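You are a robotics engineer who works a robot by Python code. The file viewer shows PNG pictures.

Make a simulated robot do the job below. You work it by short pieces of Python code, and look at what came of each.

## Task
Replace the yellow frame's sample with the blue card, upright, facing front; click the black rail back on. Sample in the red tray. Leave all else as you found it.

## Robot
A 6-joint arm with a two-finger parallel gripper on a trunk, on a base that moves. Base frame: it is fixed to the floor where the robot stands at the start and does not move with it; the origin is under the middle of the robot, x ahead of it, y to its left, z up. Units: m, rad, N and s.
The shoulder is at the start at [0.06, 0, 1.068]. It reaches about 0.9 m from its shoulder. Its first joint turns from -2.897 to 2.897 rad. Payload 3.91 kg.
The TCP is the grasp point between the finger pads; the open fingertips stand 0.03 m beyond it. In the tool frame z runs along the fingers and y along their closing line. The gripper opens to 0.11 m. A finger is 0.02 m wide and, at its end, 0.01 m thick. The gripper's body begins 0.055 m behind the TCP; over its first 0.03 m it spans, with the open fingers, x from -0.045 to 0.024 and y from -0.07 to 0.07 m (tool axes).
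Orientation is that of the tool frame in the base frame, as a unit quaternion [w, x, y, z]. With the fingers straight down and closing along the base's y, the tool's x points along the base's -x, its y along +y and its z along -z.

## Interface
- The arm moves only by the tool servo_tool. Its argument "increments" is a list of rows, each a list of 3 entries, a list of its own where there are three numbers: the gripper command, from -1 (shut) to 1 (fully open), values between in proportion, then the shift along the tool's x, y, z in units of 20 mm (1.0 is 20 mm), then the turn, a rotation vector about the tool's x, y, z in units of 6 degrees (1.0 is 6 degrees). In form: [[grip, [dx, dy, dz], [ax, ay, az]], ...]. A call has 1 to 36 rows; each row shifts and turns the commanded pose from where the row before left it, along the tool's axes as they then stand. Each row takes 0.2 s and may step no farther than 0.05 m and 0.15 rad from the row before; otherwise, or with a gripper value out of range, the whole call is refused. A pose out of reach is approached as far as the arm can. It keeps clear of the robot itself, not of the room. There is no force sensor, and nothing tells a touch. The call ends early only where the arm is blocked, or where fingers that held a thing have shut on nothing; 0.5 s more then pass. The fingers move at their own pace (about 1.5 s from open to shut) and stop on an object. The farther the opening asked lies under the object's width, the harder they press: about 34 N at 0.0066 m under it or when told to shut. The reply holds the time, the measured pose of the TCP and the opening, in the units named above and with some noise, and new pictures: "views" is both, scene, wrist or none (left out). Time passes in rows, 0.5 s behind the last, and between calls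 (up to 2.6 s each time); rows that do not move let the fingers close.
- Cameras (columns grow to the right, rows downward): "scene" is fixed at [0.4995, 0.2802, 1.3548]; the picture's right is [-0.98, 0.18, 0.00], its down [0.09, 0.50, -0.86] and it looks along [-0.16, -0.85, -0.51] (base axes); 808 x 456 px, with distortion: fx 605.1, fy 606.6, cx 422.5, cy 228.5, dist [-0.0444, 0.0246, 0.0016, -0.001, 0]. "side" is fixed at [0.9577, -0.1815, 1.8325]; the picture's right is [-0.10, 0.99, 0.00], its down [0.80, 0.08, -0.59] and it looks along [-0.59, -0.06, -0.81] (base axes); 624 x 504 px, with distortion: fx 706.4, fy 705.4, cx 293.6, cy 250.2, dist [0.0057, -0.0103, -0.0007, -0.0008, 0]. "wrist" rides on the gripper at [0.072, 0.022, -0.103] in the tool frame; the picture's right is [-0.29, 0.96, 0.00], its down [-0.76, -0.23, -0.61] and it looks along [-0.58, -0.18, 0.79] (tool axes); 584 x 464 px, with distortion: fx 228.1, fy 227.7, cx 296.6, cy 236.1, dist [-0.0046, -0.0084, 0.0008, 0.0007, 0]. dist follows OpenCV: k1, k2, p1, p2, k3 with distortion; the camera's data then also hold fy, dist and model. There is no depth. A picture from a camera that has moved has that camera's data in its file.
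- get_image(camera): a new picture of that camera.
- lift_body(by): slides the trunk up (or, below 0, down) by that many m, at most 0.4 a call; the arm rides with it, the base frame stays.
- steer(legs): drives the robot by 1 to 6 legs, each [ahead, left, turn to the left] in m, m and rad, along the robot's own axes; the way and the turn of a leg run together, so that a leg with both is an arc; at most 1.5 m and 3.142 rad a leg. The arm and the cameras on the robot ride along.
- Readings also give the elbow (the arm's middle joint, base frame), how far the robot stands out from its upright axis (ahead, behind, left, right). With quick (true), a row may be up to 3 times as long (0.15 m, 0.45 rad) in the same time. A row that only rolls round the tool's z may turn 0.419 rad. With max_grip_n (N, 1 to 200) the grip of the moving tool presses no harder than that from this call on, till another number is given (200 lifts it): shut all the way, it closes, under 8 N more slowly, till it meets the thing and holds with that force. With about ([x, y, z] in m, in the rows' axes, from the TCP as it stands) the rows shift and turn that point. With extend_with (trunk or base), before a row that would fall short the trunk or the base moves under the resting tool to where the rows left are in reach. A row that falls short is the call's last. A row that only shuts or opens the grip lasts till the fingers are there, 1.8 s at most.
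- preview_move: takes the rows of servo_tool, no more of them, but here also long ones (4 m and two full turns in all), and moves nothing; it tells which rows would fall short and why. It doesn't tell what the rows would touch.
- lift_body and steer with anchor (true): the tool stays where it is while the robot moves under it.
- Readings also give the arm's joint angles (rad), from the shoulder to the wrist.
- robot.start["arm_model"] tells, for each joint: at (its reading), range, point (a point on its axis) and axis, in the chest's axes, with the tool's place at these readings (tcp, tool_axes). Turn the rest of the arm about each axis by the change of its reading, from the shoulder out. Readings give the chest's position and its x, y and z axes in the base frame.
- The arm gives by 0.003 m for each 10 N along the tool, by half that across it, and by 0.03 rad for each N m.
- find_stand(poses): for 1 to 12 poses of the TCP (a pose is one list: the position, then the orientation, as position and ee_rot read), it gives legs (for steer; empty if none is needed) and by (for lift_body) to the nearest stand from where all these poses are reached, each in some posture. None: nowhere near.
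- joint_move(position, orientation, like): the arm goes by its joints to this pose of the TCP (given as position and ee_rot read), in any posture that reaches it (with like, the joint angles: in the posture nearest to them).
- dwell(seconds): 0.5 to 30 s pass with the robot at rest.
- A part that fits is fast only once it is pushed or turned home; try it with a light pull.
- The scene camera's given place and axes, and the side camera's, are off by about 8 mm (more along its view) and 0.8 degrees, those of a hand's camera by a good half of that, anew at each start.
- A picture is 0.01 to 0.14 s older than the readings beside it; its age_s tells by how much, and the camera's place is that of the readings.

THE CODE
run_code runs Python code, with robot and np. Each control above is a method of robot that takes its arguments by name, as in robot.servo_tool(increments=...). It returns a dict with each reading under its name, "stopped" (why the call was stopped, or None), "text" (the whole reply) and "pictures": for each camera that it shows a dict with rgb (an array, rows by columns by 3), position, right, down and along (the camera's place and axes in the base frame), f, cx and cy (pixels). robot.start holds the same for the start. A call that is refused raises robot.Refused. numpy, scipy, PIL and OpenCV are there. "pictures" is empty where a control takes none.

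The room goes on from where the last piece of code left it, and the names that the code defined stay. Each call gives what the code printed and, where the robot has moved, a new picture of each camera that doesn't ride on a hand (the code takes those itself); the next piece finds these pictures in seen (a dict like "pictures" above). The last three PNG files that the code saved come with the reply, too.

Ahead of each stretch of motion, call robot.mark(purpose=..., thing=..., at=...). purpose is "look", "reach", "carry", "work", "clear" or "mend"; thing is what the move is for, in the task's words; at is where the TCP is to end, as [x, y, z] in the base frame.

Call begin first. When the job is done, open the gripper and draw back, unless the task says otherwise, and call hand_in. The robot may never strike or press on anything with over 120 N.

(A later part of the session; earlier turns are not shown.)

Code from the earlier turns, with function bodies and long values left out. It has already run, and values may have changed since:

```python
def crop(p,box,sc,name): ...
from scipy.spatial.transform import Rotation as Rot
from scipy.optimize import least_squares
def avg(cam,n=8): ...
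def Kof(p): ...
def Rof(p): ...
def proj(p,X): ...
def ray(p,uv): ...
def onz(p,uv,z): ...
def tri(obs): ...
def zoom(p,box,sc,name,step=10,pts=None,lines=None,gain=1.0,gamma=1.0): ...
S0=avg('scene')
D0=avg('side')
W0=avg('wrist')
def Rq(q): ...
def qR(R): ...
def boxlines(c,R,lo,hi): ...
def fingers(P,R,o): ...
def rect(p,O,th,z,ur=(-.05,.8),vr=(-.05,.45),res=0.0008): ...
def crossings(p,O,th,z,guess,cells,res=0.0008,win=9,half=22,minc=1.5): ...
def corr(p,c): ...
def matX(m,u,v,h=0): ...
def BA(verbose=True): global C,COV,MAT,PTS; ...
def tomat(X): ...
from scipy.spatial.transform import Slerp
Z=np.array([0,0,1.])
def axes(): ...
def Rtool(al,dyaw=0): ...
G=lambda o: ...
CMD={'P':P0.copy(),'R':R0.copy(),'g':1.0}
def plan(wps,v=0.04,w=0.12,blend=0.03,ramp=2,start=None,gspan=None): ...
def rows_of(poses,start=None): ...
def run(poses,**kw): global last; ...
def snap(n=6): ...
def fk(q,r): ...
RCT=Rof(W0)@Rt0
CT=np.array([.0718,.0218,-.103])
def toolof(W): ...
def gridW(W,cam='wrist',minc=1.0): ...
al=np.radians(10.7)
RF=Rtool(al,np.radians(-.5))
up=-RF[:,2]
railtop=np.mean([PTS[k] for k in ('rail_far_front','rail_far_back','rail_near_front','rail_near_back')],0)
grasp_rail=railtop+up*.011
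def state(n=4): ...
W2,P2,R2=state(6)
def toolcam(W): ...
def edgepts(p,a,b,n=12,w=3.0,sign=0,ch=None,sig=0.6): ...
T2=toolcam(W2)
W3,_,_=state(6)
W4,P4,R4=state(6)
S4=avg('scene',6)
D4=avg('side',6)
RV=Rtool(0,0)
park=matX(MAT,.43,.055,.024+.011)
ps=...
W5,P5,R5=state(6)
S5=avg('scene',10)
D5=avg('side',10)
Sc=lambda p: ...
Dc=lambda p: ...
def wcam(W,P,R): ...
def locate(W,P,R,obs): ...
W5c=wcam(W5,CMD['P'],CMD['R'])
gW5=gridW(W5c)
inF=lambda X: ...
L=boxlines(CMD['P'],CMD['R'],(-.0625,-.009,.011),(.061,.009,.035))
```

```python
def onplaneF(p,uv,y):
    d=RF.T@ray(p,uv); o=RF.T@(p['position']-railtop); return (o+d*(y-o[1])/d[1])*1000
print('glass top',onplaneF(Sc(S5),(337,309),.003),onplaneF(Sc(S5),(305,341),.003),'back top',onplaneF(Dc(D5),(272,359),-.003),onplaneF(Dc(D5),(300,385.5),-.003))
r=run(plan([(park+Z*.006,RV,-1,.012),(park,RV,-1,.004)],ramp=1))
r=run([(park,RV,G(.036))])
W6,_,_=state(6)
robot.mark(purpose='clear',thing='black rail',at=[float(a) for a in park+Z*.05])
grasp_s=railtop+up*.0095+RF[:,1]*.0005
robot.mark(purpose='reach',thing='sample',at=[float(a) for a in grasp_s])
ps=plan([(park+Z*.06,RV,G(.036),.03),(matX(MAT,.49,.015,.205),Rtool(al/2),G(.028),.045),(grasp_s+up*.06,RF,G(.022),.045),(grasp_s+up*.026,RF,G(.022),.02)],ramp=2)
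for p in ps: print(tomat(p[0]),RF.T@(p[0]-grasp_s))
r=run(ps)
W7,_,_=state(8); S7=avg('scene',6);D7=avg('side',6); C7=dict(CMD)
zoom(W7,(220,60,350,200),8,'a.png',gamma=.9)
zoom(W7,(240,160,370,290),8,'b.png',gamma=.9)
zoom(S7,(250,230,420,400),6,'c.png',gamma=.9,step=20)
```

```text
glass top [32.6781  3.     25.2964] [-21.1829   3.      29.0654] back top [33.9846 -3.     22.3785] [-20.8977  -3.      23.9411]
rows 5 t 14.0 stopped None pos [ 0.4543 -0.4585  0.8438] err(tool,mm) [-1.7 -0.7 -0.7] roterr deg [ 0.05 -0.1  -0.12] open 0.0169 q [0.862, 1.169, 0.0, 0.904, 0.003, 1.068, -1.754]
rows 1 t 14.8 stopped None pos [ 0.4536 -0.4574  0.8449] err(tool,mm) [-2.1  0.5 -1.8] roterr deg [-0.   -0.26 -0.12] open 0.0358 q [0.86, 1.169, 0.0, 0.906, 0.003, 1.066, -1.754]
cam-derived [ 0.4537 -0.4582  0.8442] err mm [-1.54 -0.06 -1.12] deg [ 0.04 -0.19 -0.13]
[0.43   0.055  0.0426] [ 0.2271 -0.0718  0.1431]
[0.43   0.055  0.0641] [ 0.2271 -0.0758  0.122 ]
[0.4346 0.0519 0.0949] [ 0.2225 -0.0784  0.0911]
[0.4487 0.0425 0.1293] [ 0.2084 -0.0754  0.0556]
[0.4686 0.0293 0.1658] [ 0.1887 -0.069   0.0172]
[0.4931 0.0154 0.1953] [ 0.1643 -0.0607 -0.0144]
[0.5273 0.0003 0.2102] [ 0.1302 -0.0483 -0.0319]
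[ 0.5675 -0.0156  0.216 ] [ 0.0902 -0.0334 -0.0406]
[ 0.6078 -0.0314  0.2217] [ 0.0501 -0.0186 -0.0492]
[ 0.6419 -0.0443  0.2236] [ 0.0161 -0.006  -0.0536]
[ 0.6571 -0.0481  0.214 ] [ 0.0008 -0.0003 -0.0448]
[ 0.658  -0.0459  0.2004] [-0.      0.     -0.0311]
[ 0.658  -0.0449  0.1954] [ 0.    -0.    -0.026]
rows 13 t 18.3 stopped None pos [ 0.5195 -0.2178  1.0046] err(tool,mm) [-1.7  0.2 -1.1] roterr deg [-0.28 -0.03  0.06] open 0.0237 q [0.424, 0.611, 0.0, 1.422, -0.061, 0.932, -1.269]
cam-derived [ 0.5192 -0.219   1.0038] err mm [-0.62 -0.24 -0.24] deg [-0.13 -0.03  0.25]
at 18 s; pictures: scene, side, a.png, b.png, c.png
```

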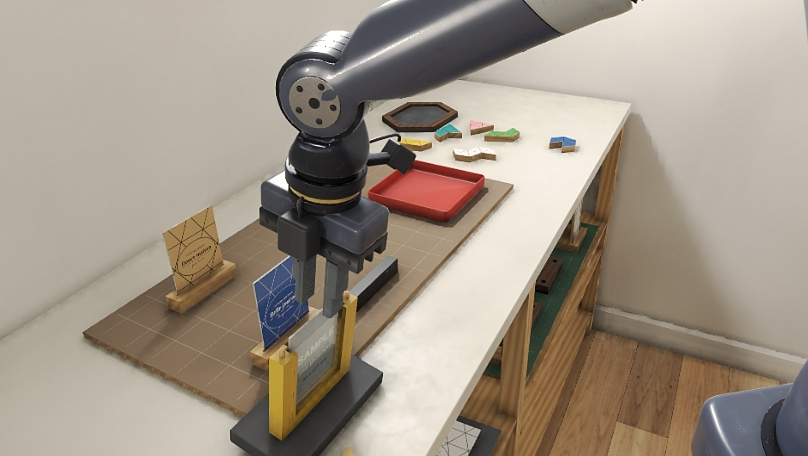

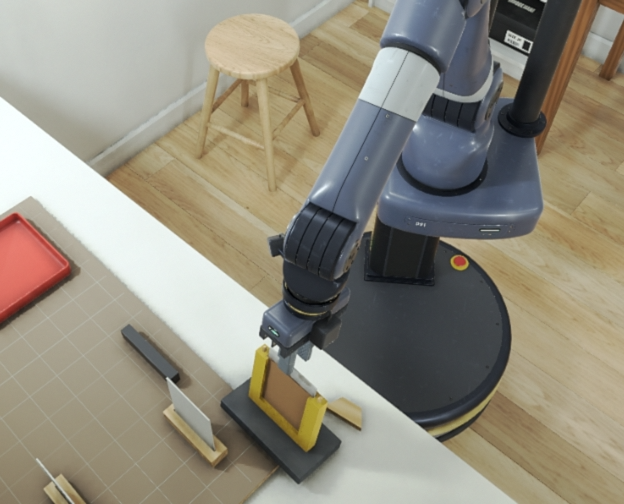

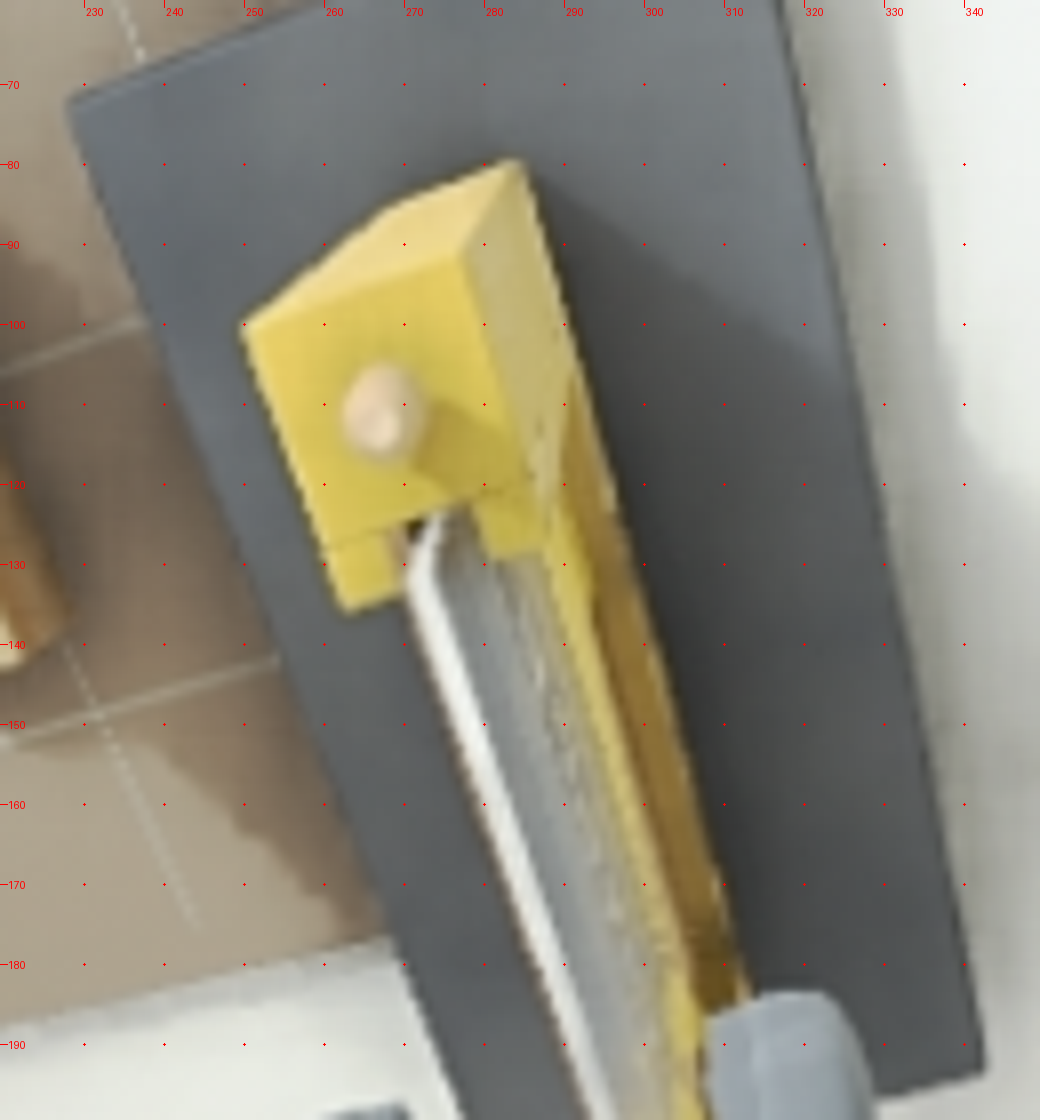

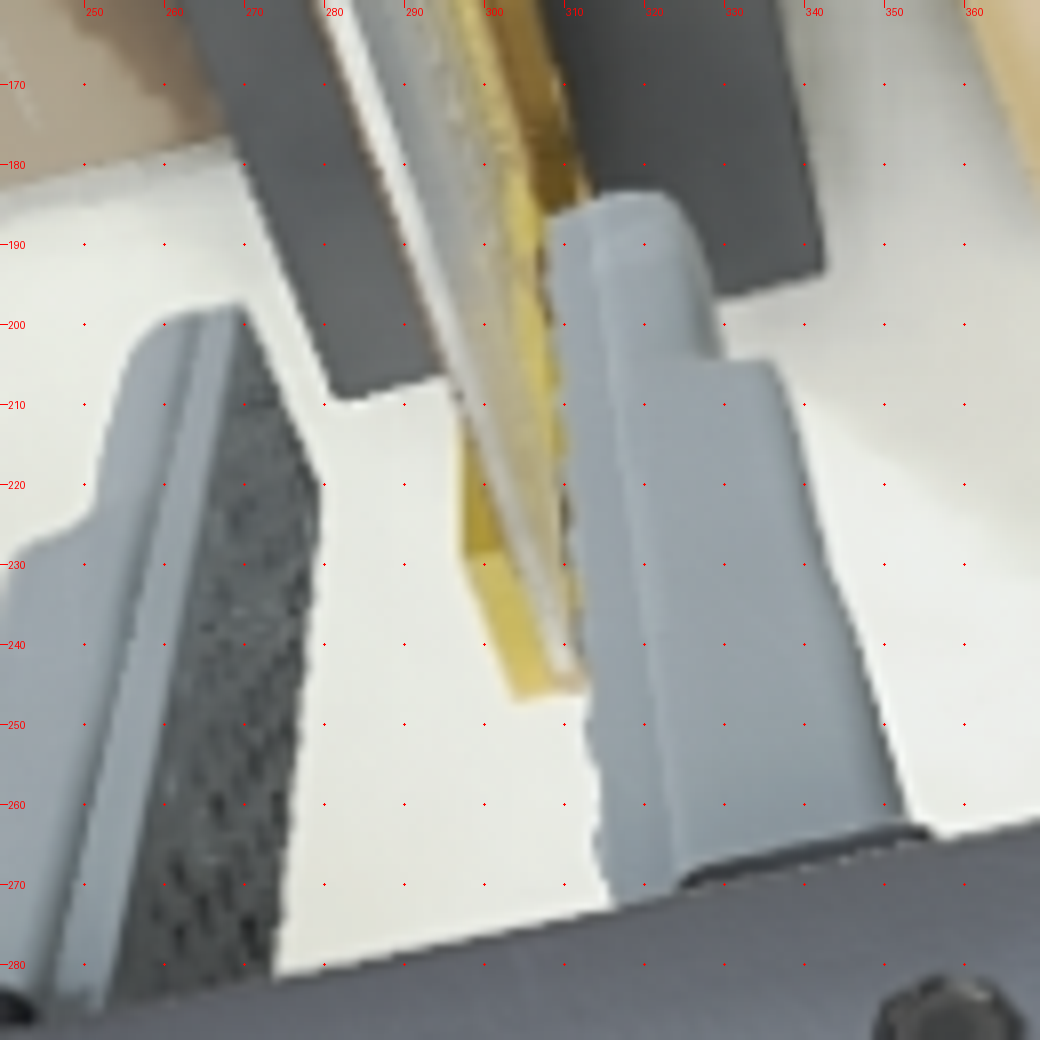

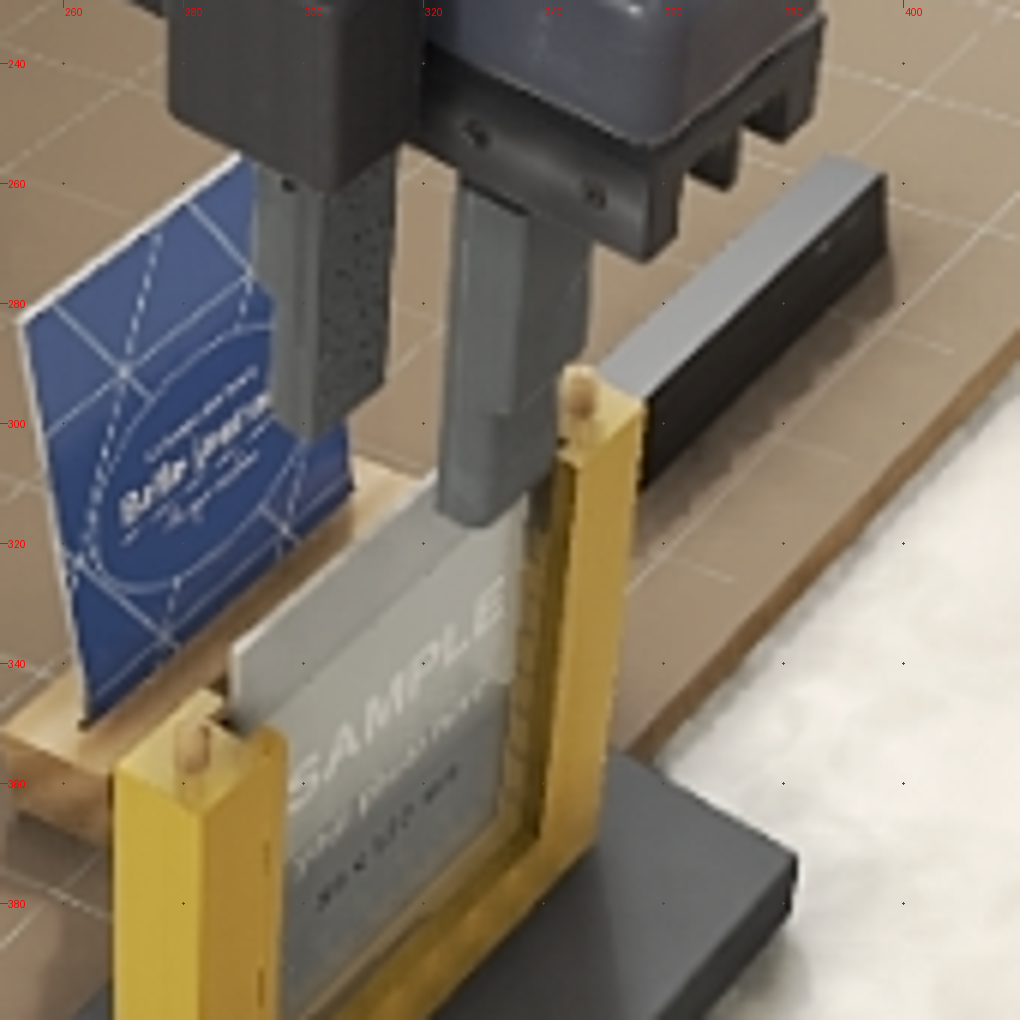

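```python
for k,uv in {'post_fb':(249.3,100),'post_ff':(276.6,91),'lip_b':(262.5,136.3),'lip_f':(287.3,128.2),'groove_b':(267.3,125.5),'groove_f':(278,122),'back_in':(270,124.7),'nlip_b':(297.2,229),'npost_b':(303.7,247.3)}.items(): print(k,onz(T2,uv,.0595)*1000)
for k,uv in {'s_far':(271.8,130.3),'s_mid':(282,160),'s_mid2':(292.2,190),'s_near':(310.2,243.3)}.items(): print(k,onz(T2,uv,.0423)*1000)
for k,uv in {'pb_ff':(284.2,79),'pb_fb':(268,85.3),'foot_fb':(227.5,72.5),'foot_nb':(281.3,209.8),'foot_nf':(342.7,193.3)}.items(): print(k,onz(T2,uv,.0355+.145)*1000)
obs=[(PTS['post_far_front'],(284.2,79)),(PTS['post_far_back'],(268,85.3)),(PTS['foot_far_back_top'],(227.5,72.5)),(PTS['foot_near_back_top'],(281.3,209.8))]
W7c=wcam(W7,CMD['P'],CMD['R']); gW7=gridW(W7c); print(len(gW7))
locate(W7,CMD['P'],CMD['R'],obs+[(matX(MAT,MAT[4]*.05*k,MAT[4]*(.03+.05*j)),uv) for (k,j),uv in gW7.items()])
# tray
print(tomat(tri([(Sc(S0),(446,211)),(Dc(D0),(68,264)),(corr(W0,C['wrist']),(191.5,213.5))])[0]),tomat(tri([(Sc(S0),(483,175)),(Dc(D0),(15,212.3)),(corr(W0,C['wrist']),(101,186))])[0]))
for uv in ((366,191.3),(411,158.5),(485.5,174.5),(446.5,212)): print(tomat(onz(Sc(S0),uv,MAT[2]+.024)))
print('floor',tomat(tri([(Dc(D0),(18,221)),(corr(W0,C['wrist']),(110,184))])[0]),tomat(tri([(Sc(S0),(412,168.7)),(corr(W0,C['wrist']),(116.5,241.5))])[0]))
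zoom(W7,(255,105,305,165),16,'a.png',gamma=.9,step=5)
```

```text
post_fb [61.5754 -9.1271 59.5   ]
post_ff [61.1506  8.3519 59.5   ]
lip_b [39.6828 -9.2784 59.5   ]
lip_f [39.6562  8.0238 59.5   ]
groove_b [44.9487 -3.8344 59.5   ]
groove_f [44.896   3.4744 59.5   ]
back_in [44.8886 -1.9959 59.5   ]
nlip_b [-39.6749  -9.0197  59.5   ]
npost_b [-61.294   -9.2601  59.5   ]
s_far [44.5433  0.6887 42.3   ]
s_mid [26.2908  0.7062 42.3   ]
s_mid2 [ 4.7144  0.6601 42.3   ]
s_near [-44.5362   0.4582  42.3   ]
pb_ff [ 61.4819   7.7782 180.5   ]
pb_fb [ 61.1935  -9.9753 180.5   ]
foot_fb [ 83.3727 -45.049  180.5   ]
foot_nb [-84.185  -45.6898 180.5   ]
foot_nf [-83.7019  42.6837 180.5   ]
7
locate: d(tool,mm) [ 0.2178 -0.0688 -0.2099] deg [-0.2021  0.0912  0.1233] rms 0.2141883899058592
[0.2041 0.048  0.0261] [0.0401 0.0497 0.0254]
[0.2023 0.2152 0.024 ]
[0.0351 0.2145 0.024 ]
[0.0342 0.0468 0.024 ]
[0.2035 0.0462 0.024 ]
floor [0.0447 0.0529 0.0076] [0.0472 0.206  0.0081]
at 18 s; pictures: a.png
```

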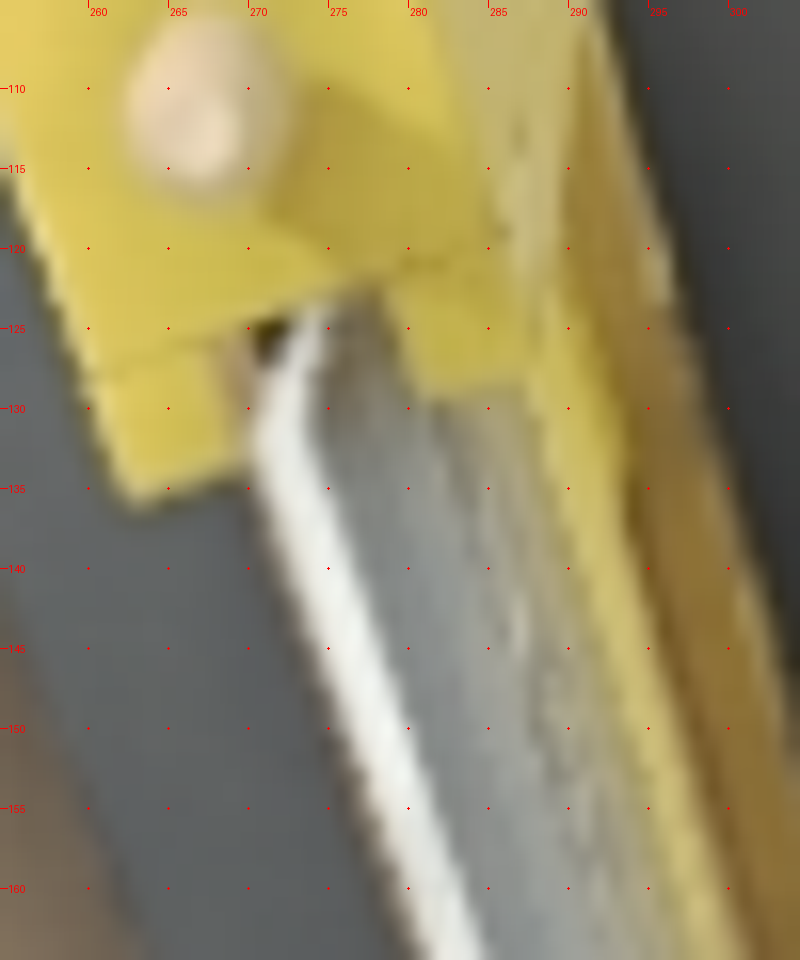

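```python
r=run(plan([(grasp_s,RF,G(.018))],v=.012,ramp=1))
W8,_,_=state(4)
r=run([(grasp_s,RF,-1)],max_grip_n=20)
W9,_,_=state(6); S9=avg('scene',4)
print('open',r['opening'])
assert r['opening']<.004
robot.mark(purpose='work',thing='sample',at=[float(a) for a in grasp_s+up*.109])
r=run(plan([(grasp_s+up*.012,RF,-1,.008),(grasp_s+up*.109,RF,-1,.016)],ramp=2))
W10,_,_=state(8); S10=avg('scene',10);D10=avg('side',10); C10=dict(CMD)
zoom(W10,(250,50,340,210),7,'a.png',gamma=.9)
zoom(S10,(255,200,385,380),6,'b.png',gamma=.9)
zoom(D10,(240,310,350,420),8,'c.png',gamma=.9)
```

```text
rows 4 t 19.6 stopped None pos [ 0.5227 -0.2202  0.9793] err(tool,mm) [-1.9  0.9 -1.5] roterr deg [0.08 0.02 0.16] open 0.0177 q [0.426, 0.658, 0.0, 1.436, -0.061, 0.866, -1.269]
cam-derived [ 0.5223 -0.2214  0.9783] err mm [-0.75  0.72 -0.4 ] deg [ 0.17 -0.07  0.14]
rows 1 t 20.9 stopped None pos [ 0.5233 -0.2216  0.979 ] err(tool,mm) [-1.2 -0.3 -0.9] roterr deg [-0.07  0.08  0.16] open 0.0005 q [0.426, 0.66, 0.0, 1.433, -0.063, 0.871, -1.269]
cam-derived [ 0.5228 -0.222   0.9789] err mm [-0.63 -0.19 -0.82] deg [-0.03 -0.02  0.1 ]
open 0.0005
rows 10 t 23.3 stopped None pos [ 0.5062 -0.2079  1.0863] err(tool,mm) [-0.9  1.3 -1.4] roterr deg [-0.02 -0.03  0.16] open 0.0005 q [0.415, 0.473, 0.0, 1.365, -0.056, 1.124, -1.274]
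cam-derived [ 0.5059 -0.2082  1.0861] err mm [-0.55  1.32 -1.27] deg [-0.07  0.02  0.25]
at 23 s; pictures: scene, side, a.png, b.png, c.png
```

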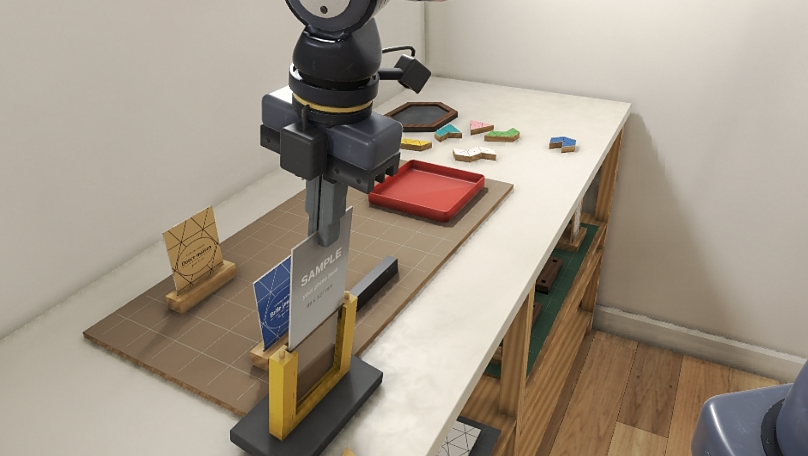

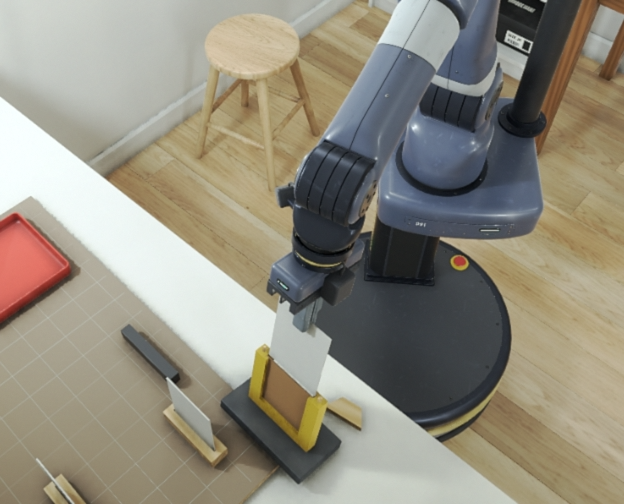

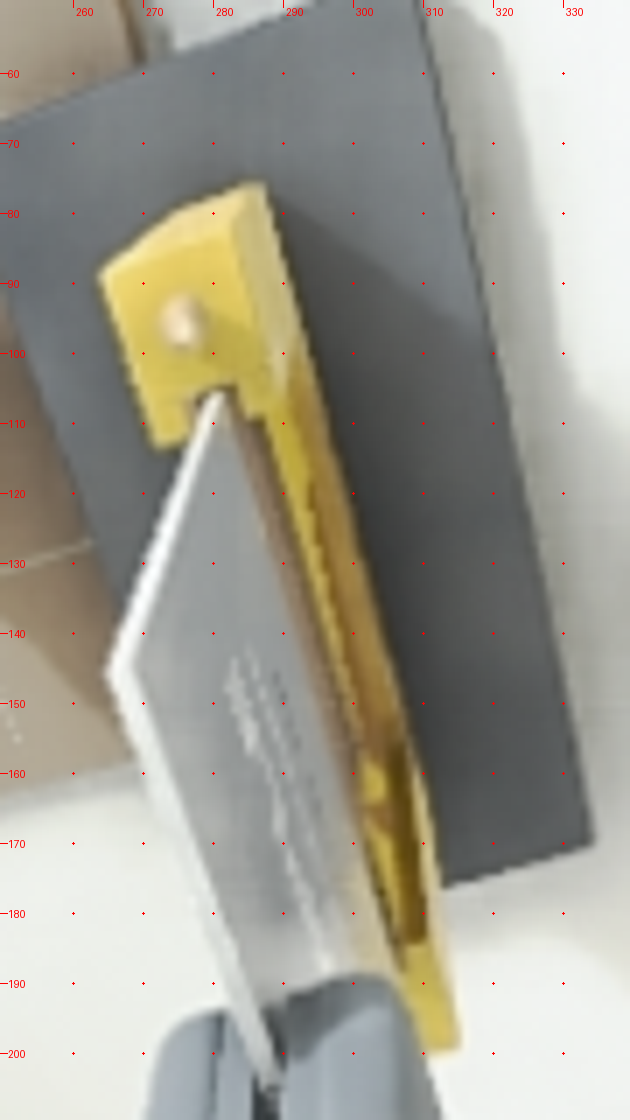

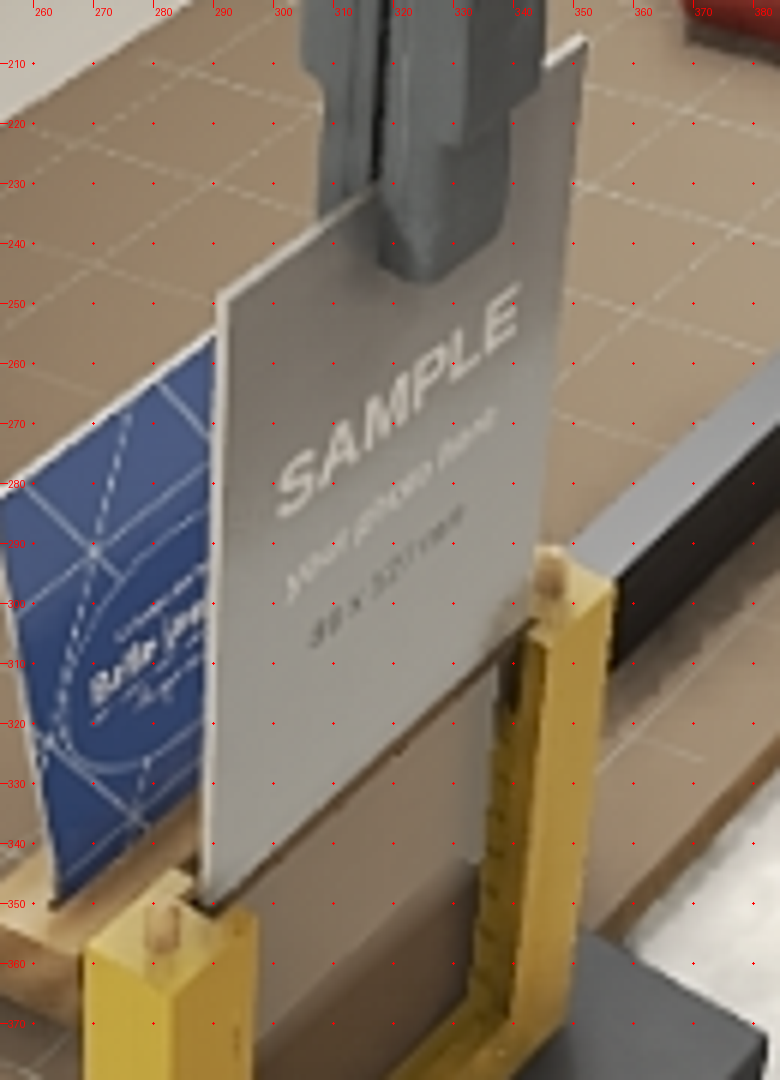

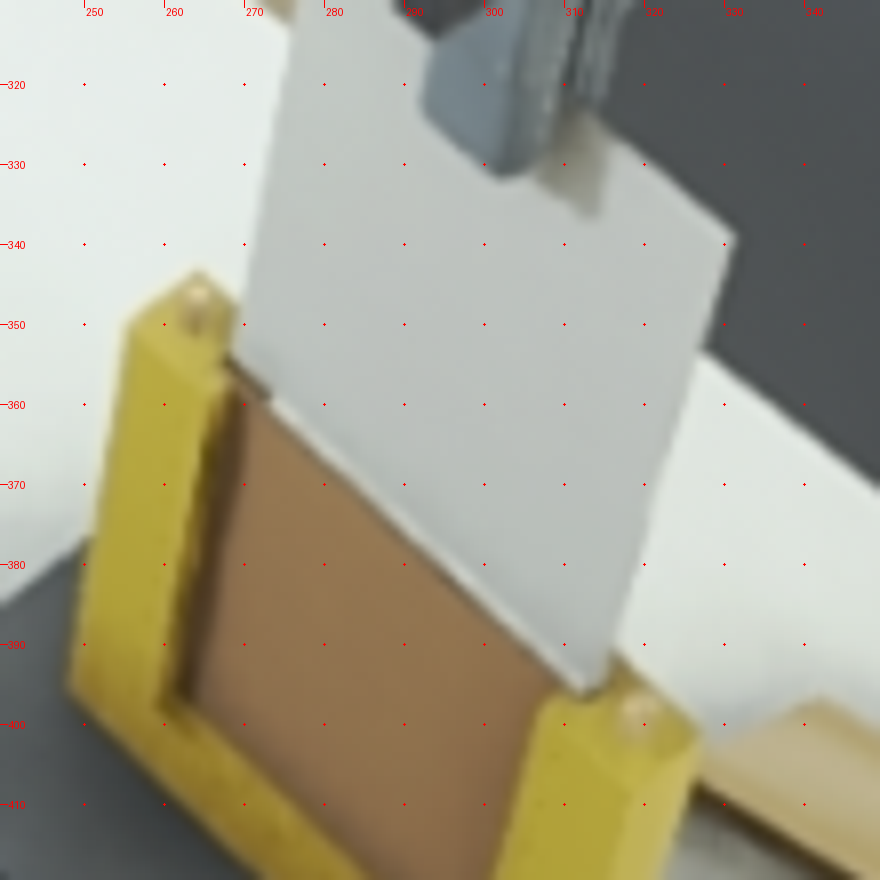

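```python
def ik(P,R,q0,r):
    idx=[0,1,3,4,5,6]
    def f(x):
        q=np.zeros(7);q[idx]=x;p,Rr=fk(q,r);return np.concatenate([p-P,.2*Rot.from_matrix(R.T@Rr).as_rotvec()])
    o=least_squares(f,np.array(q0)[idx]);q=np.zeros(7);q[idx]=o.x;return q,np.linalg.norm(o.fun)
def trayplan(A,yaw=0):
    RT=Rtool(np.radians(A),np.radians(yaw)); B=matX(MAT,.12,.194,.008); PT_=B-RT[:,2]*.1433
    wps=[(grasp_s+up*.145,RF,-1,.018),(matX(MAT,.52,-.05,.305),Rtool(np.radians(20)),-1,.04),(PT_+Z*.07+axes()[0]*.015,RT,-1,.044),(PT_+Z*.012,RT,-1,.025)]
    return plan(wps,ramp=2,w=.1),PT_,RT
for A in (55,66):
    ps,PT_,RT=trayplan(A); q=last['joint angles']; print(A,len(ps))
    for p in ps:
        q,e=ik(p[0],p[1],q,last); print(tomat(p[0]).round(3),tomat(p[0]+p[1][:,2]*.1433).round(3),q.round(2),round(e,4))
print(robot.preview_move(increments=rows_of(ps))['text'])
```

```text
55 20
[ 0.658 -0.061  0.282] [ 0.658 -0.035  0.141] [ 0.42  0.47  0.    1.36 -0.05  1.13 -1.28] 0.0
[ 0.658 -0.064  0.294] [ 0.658 -0.037  0.154] [ 0.42  0.45  0.    1.34 -0.05  1.17 -1.28] 0.0
[ 0.649 -0.065  0.307] [ 0.648 -0.037  0.166] [ 0.43  0.43  0.    1.34 -0.05  1.18 -1.3 ] 0.0
[ 0.621 -0.062  0.31 ] [ 0.62  -0.03   0.171] [ 0.49  0.4   0.    1.37 -0.05  1.14 -1.36] 0.0
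[ 0.582 -0.058  0.308] [ 0.582 -0.019  0.17 ] [ 0.58  0.38  0.    1.41 -0.03  1.07 -1.46] 0.0
[ 0.543 -0.052  0.306] [ 0.543 -0.007  0.17 ] [ 0.67  0.37  0.    1.45 -0.    1.   -1.56] 0.0
[ 0.504 -0.044  0.298] [0.504 0.009 0.165] [ 0.77  0.38  0.    1.47  0.04  0.92 -1.67] 0.0
[ 0.466 -0.032  0.285] [0.466 0.028 0.155] [ 0.86  0.41  0.    1.48  0.1   0.82 -1.8 ] 0.0
[ 0.427 -0.019  0.27 ] [0.427 0.049 0.144] [ 0.94  0.46  0.    1.48  0.19  0.73 -1.94] 0.0
[ 0.388 -0.007  0.255] [0.388 0.069 0.134] [ 1.02  0.52  0.    1.46  0.3   0.65 -2.11] 0.0
[0.35  0.006 0.241] [0.35  0.089 0.124] [ 1.1   0.59  0.    1.43  0.44  0.59 -2.29] 0.0
[0.311 0.019 0.226] [0.311 0.109 0.115] [ 1.17  0.66  0.    1.38  0.59  0.56 -2.48] 0.0
[0.272 0.031 0.212] [0.272 0.128 0.106] [ 1.23  0.75  0.    1.31  0.75  0.55 -2.67] 0.0
[0.234 0.044 0.197] [0.234 0.147 0.098] [ 1.29  0.84  0.    1.22  0.89  0.56 -2.84] 0.0
[0.195 0.057 0.183] [0.195 0.166 0.09 ] [ 1.35  0.94  0.    1.12  1.01  0.59 -2.97] 0.0
[0.158 0.069 0.168] [0.158 0.183 0.081] [ 1.39  1.04  0.    0.99  1.1   0.62 -3.05] 0.0
[0.135 0.075 0.149] [0.135 0.192 0.066] [ 1.42  1.13  0.    0.91  1.15  0.64 -3.11] 0.0
[0.126 0.077 0.126] [0.126 0.194 0.044] [ 1.43  1.18  0.    0.87  1.18  0.65 -3.15] 0.0
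[0.122 0.077 0.108] [0.122 0.194 0.026] [ 1.43  1.22  0.    0.85  1.2   0.64 -3.18] 0.0
[0.12  0.077 0.102] [0.12  0.194 0.02 ] [ 1.43  1.24  0.    0.84  1.21  0.64 -3.19] 0.0
66 20
[ 0.658 -0.061  0.282] [ 0.658 -0.035  0.141] [ 0.42  0.47  0.    1.36 -0.05  1.13 -1.28] 0.0
[ 0.658 -0.064  0.294] [ 0.658 -0.037  0.154] [ 0.42  0.45  0.    1.34 -0.05  1.17 -1.28] 0.0
[ 0.648 -0.065  0.307] [ 0.648 -0.037  0.167] [ 0.44  0.43  0.    1.34 -0.05  1.18 -1.3 ] 0.0
[ 0.62  -0.062  0.31 ] [ 0.62  -0.029  0.171] [ 0.5   0.4   0.    1.37 -0.05  1.14 -1.36] 0.0
[ 0.581 -0.057  0.308] [ 0.581 -0.018  0.17 ] [ 0.58  0.38  0.    1.42 -0.03  1.07 -1.46] 0.0
[ 0.542 -0.052  0.305] [ 0.542 -0.006  0.17 ] [ 0.68  0.37  0.    1.45 -0.    1.   -1.56] 0.0
[ 0.503 -0.044  0.296] [0.503 0.01  0.164] [ 0.77  0.37  0.    1.48  0.04  0.9  -1.68] 0.0
[ 0.464 -0.034  0.281] [0.464 0.031 0.153] [ 0.86  0.4   0.    1.52  0.12  0.77 -1.82] 0.0
[ 0.426 -0.022  0.264] [0.426 0.052 0.141] [ 0.95  0.45  0.    1.54  0.23  0.64 -1.99] 0.0
[ 0.388 -0.011  0.247] [0.388 0.073 0.131] [ 1.04  0.51  0.    1.54  0.41  0.54 -2.22] 0.0
[0.349 0.    0.23 ] [0.349 0.093 0.121] [ 1.12  0.58  0.    1.52  0.65  0.47 -2.51] 0.0
[0.311 0.011 0.213] [0.311 0.113 0.112] [ 1.19  0.66  0.    1.48  0.93  0.45 -2.83] 0.0
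[0.272 0.023 0.196] [0.272 0.132 0.104] [ 1.26  0.75  0.    1.42  1.19  0.47 -3.12] 0.0
[0.234 0.034 0.18 ] [0.234 0.15  0.096] [ 1.33  0.86  0.    1.34  1.39  0.52 -3.34] 0.0
[0.195 0.045 0.163] [0.195 0.168 0.088] [ 1.38  0.96  0.    1.24  1.52  0.58 -3.49] 0.0
[0.159 0.056 0.146] [0.159 0.184 0.081] [ 1.43  1.08  0.    1.12  1.6   0.65 -3.57] 0.0
[0.135 0.062 0.125] [0.135 0.193 0.066] [ 1.45  1.17  0.    1.02  1.64  0.69 -3.61] 0.0
[0.126 0.063 0.102] [0.126 0.194 0.044] [ 1.46  1.23  0.    0.97  1.66  0.7  -3.64] 0.0
[0.122 0.063 0.085] [0.122 0.194 0.026] [ 1.47  1.28  0.    0.94  1.67  0.71 -3.66] 0.0
[0.12  0.063 0.078] [0.12  0.194 0.02 ] [ 1.47  1.29  0.    0.93  1.67  0.71 -3.67] 0.0
would fall short: row 13, 14, 15, 16, 17, 18, 19 (row 13: joint 6 at its end (1 is at the shoulder); short by 0.011 m and 0.035 rad; another posture of the arm reaches the last pose; with extend_with the robot looks for a place from which the rows are in reach)
at 23 s; pictures: scene, side
```

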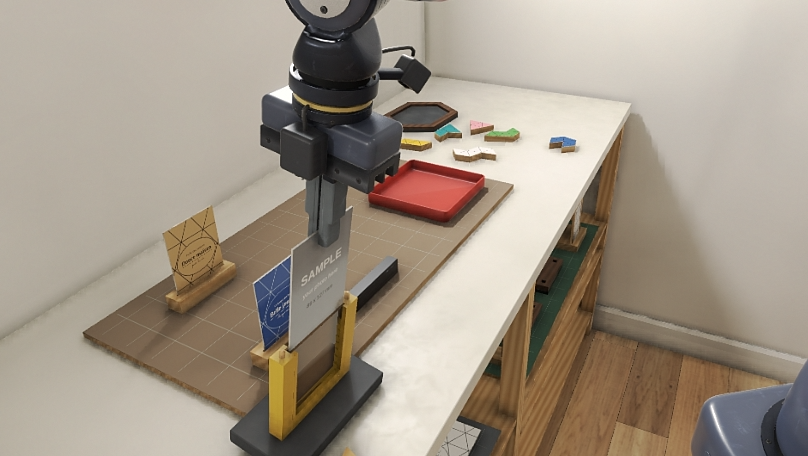

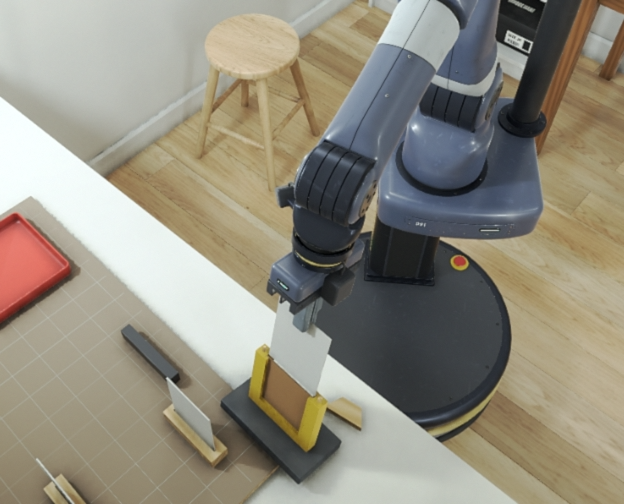

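```python
eu,ev=axes()
def trayplan(A,yaw=-90):
    RT=Rtool(np.radians(A),np.radians(yaw)); B=matX(MAT,.056,.13,.008); PT_=B-RT[:,2]*.1433
    sl=Slerp([0,1],Rot.from_matrix([RF,RT]))
    wps=[(grasp_s+up*.15,RF,-1,.018),(matX(MAT,.52,-.03,.305),sl(.25).as_matrix(),-1,.04),(PT_+Z*.065+eu*.012,RT,-1,.04),(PT_+Z*.012,RT,-1,.022)]
    return plan(wps,ramp=2,w=.125),PT_,RT
for A in (66,):
    ps,PT_,RT=trayplan(A); q=last['joint angles']; print(A,len(ps))
    for p in ps:
        q,e=ik(p[0],p[1],q,last); print(tomat(p[0]).round(3),tomat(p[0]+p[1]@[.0445,0,.1433]).round(3),tomat(p[0]+p[1]@[-.0445,0,.1433]).round(3),tomat(p[0]+p[1]@[0,0,-.205]).round(3),q.round(2),round(e,4))
print(robot.preview_move(increments=rows_of(ps))['text'])
```

```text
66 22
[ 0.658 -0.061  0.281] [ 0.613 -0.035  0.141] [ 0.702 -0.034  0.141] [ 0.658 -0.099  0.483] [ 0.42  0.47  0.    1.36 -0.05  1.13 -1.28] 0.0
[ 0.658 -0.064  0.294] [ 0.613 -0.037  0.153] [ 0.702 -0.037  0.153] [ 0.658 -0.102  0.495] [ 0.42  0.46  0.    1.34 -0.05  1.16 -1.28] 0.0
[ 0.654 -0.065  0.309] [ 0.609 -0.039  0.168] [ 0.698 -0.037  0.168] [ 0.656 -0.104  0.51 ] [ 0.42  0.43  0.    1.33 -0.06  1.2  -1.27] 0.0
[ 0.634 -0.061  0.314] [ 0.583 -0.033  0.176] [ 0.672 -0.027  0.173] [ 0.644 -0.105  0.514] [ 0.45  0.42  0.    1.33 -0.1   1.19 -1.24] 0.0
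[ 0.599 -0.052  0.312] [ 0.539 -0.023  0.178] [ 0.627 -0.008  0.171] [ 0.623 -0.104  0.509] [ 0.49  0.42  0.    1.35 -0.18  1.14 -1.17] 0.0
[ 0.563 -0.042  0.309] [ 0.493 -0.012  0.179] [0.579 0.011 0.169] [ 0.601 -0.101  0.501] [ 0.54  0.42  0.    1.37 -0.25  1.09 -1.1 ] 0.0
[ 0.528 -0.031  0.303] [ 0.449 -0.002  0.179] [0.531 0.03  0.166] [ 0.581 -0.095  0.491] [ 0.59  0.44  0.    1.38 -0.34  1.04 -1.01] 0.0
[ 0.496 -0.018  0.292] [0.409 0.009 0.173] [0.487 0.049 0.158] [ 0.566 -0.085  0.473] [ 0.62  0.48  0.    1.38 -0.44  0.99 -0.89] 0.0
[ 0.468 -0.004  0.277] [0.372 0.02  0.164] [0.445 0.068 0.147] [ 0.552 -0.073  0.45 ] [ 0.65  0.53  0.    1.37 -0.55  0.95 -0.76] 0.0
[0.439 0.01  0.261] [0.336 0.03  0.154] [0.403 0.086 0.137] [ 0.539 -0.058  0.427] [ 0.68  0.6   0.    1.35 -0.66  0.92 -0.61] 0.0
[0.411 0.025 0.246] [0.3   0.04  0.145] [0.361 0.102 0.127] [ 0.525 -0.042  0.403] [ 0.71  0.67  0.    1.31 -0.77  0.9  -0.46] 0.0
[0.382 0.039 0.23 ] [0.266 0.048 0.136] [0.319 0.117 0.119] [ 0.51  -0.024  0.378] [ 0.74  0.75  0.    1.26 -0.87  0.91 -0.32] 0.0
[0.353 0.053 0.215] [0.232 0.055 0.127] [0.278 0.13  0.11 ] [ 0.494 -0.004  0.353] [ 0.77  0.83  0.    1.19 -0.97  0.93 -0.18] 0.0
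[0.325 0.067 0.199] [0.199 0.062 0.118] [0.237 0.141 0.103] [0.478 0.018 0.327] [ 0.79  0.93  0.    1.1  -1.04  0.97 -0.07] 0.0
[0.296 0.082 0.184] [0.167 0.068 0.108] [0.197 0.151 0.096] [0.459 0.041 0.301] [ 0.82  1.03  0.    0.99 -1.1   1.02  0.02] 0.0
[0.268 0.096 0.168] [0.137 0.074 0.098] [0.158 0.16  0.089] [0.44  0.066 0.276] [ 0.84  1.14  0.    0.85 -1.15  1.08  0.09] 0.0
[0.239 0.11  0.153] [0.107 0.079 0.088] [0.12  0.167 0.082] [0.419 0.092 0.25 ] [ 0.87  1.27  0.    0.66 -1.17  1.16  0.13] 0.0
[0.213 0.123 0.137] [0.081 0.083 0.076] [0.086 0.172 0.074] [0.398 0.116 0.225] [ 0.89  1.42  0.    0.42 -1.19  1.23  0.12] 0.0
[0.197 0.129 0.119] [0.066 0.085 0.06 ] [0.067 0.174 0.06 ] [0.384 0.129 0.203] [ 0.91  1.54  0.    0.23 -1.19  1.28  0.09] 0.0
[0.192 0.13  0.099] [0.061 0.086 0.04 ] [0.061 0.175 0.04 ] [0.379 0.13  0.182] [ 0.92  1.61  0.    0.16 -1.19  1.28  0.09] 0.0
[0.188 0.13  0.084] [0.057 0.086 0.025] [0.057 0.174 0.025] [0.375 0.13  0.167] [ 0.92  1.65  0.    0.11 -1.19  1.28  0.08] 0.0
[0.187 0.13  0.078] [0.056 0.085 0.02 ] [0.056 0.174 0.02 ] [0.374 0.13  0.162] [ 0.92  1.67  0.    0.09 -1.19  1.28  0.08] 0.0
every row is in reach
at 23 s; pictures: scene, side
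```

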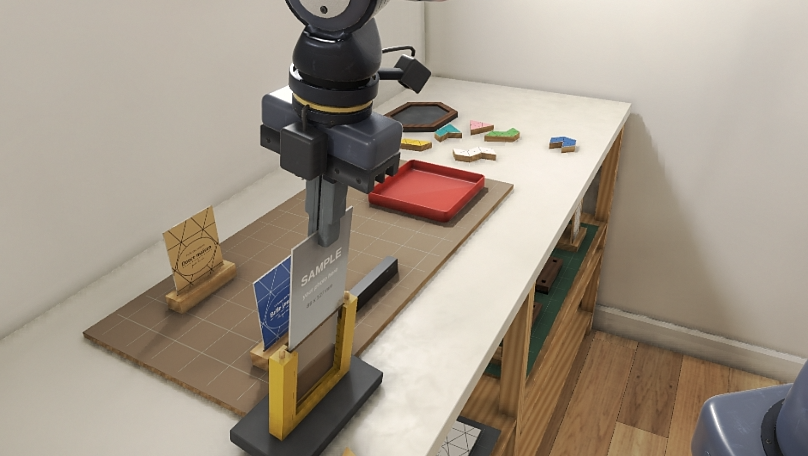

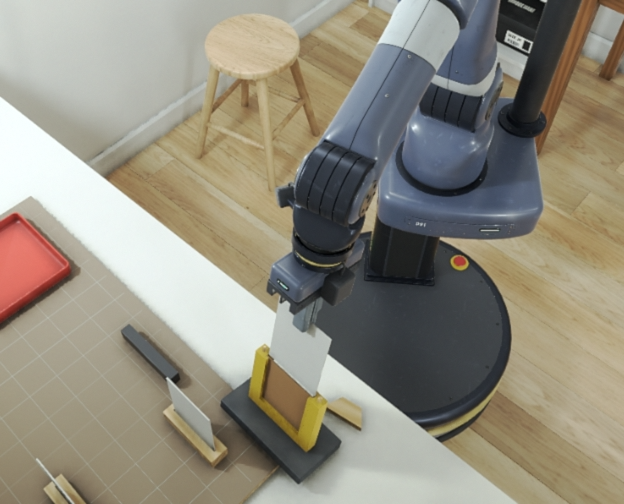

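```python
def trayplan(A,yaw=-85):
    RT=Rtool(np.radians(A),np.radians(yaw)); B=matX(MAT,.057,.122,.007); PT_=B-RT[:,2]*.1433
    sl=Slerp([0,1],Rot.from_matrix([RF,RT]))
    wps=[(grasp_s+up*.15,RF,-1,.018),(matX(MAT,.52,-.03,.305),sl(.25).as_matrix(),-1,.042),(PT_+Z*.065+eu*.012,RT,-1,.042),(PT_+Z*.012,RT,-1,.022)]
    return plan(wps,ramp=2,w=.13),PT_,RT
ps,PT_,RT=trayplan(66)
print(ik(PT_,RT,[.9,1.5,0,.3,-1.19,1.28,.08],last))
t=robot.preview_move(increments=rows_of(ps+[(PT_-Z*.005,RT,-1)]))['text']; print(t)
assert 'every row' in t
robot.mark(purpose='carry',thing='sample',at=[float(a) for a in PT_])
r=run(ps)
W11,_,_=state(8); S11=avg('scene',10);D11=avg('side',10); C11=dict(CMD)
L=boxlines(CMD['P'],CMD['R'],(-.0445,-.001,.0163),(.0445,.001,.1433))
zoom(corr(wcam(W11,CMD['P'],CMD['R']),C['wrist']),(100,0,500,330),3,'a.png',step=50,lines=L)
zoom(Sc(S11),(340,120,520,250),6,'b.png',gamma=.9,lines=L)
zoom(S11,(260,280,365,400),9,'c.png',gamma=.9)
```

```text
(array([ 0.9367,  1.5046,  0.    ,  0.4901, -1.2934,  1.1071,  0.2846]), np.float64(2.127466954203608e-11))
every row is in reach
rows 21 t 28.6 stopped None pos [ 0.3443 -0.6818  0.8857] err(tool,mm) [-0.4  0.4 -1.5] roterr deg [-0.23 -0.04 -0.08] open 0.0005 q [0.934, 1.468, 0.0, 0.524, -1.286, 1.108, 0.278]
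cam-derived [ 0.3425 -0.6806  0.8849] err mm [ 1.76  1.09 -1.17] deg [-0.32  0.08 -0.19]
at 29 s; pictures: scene, side, a.png, b.png, c.png
```

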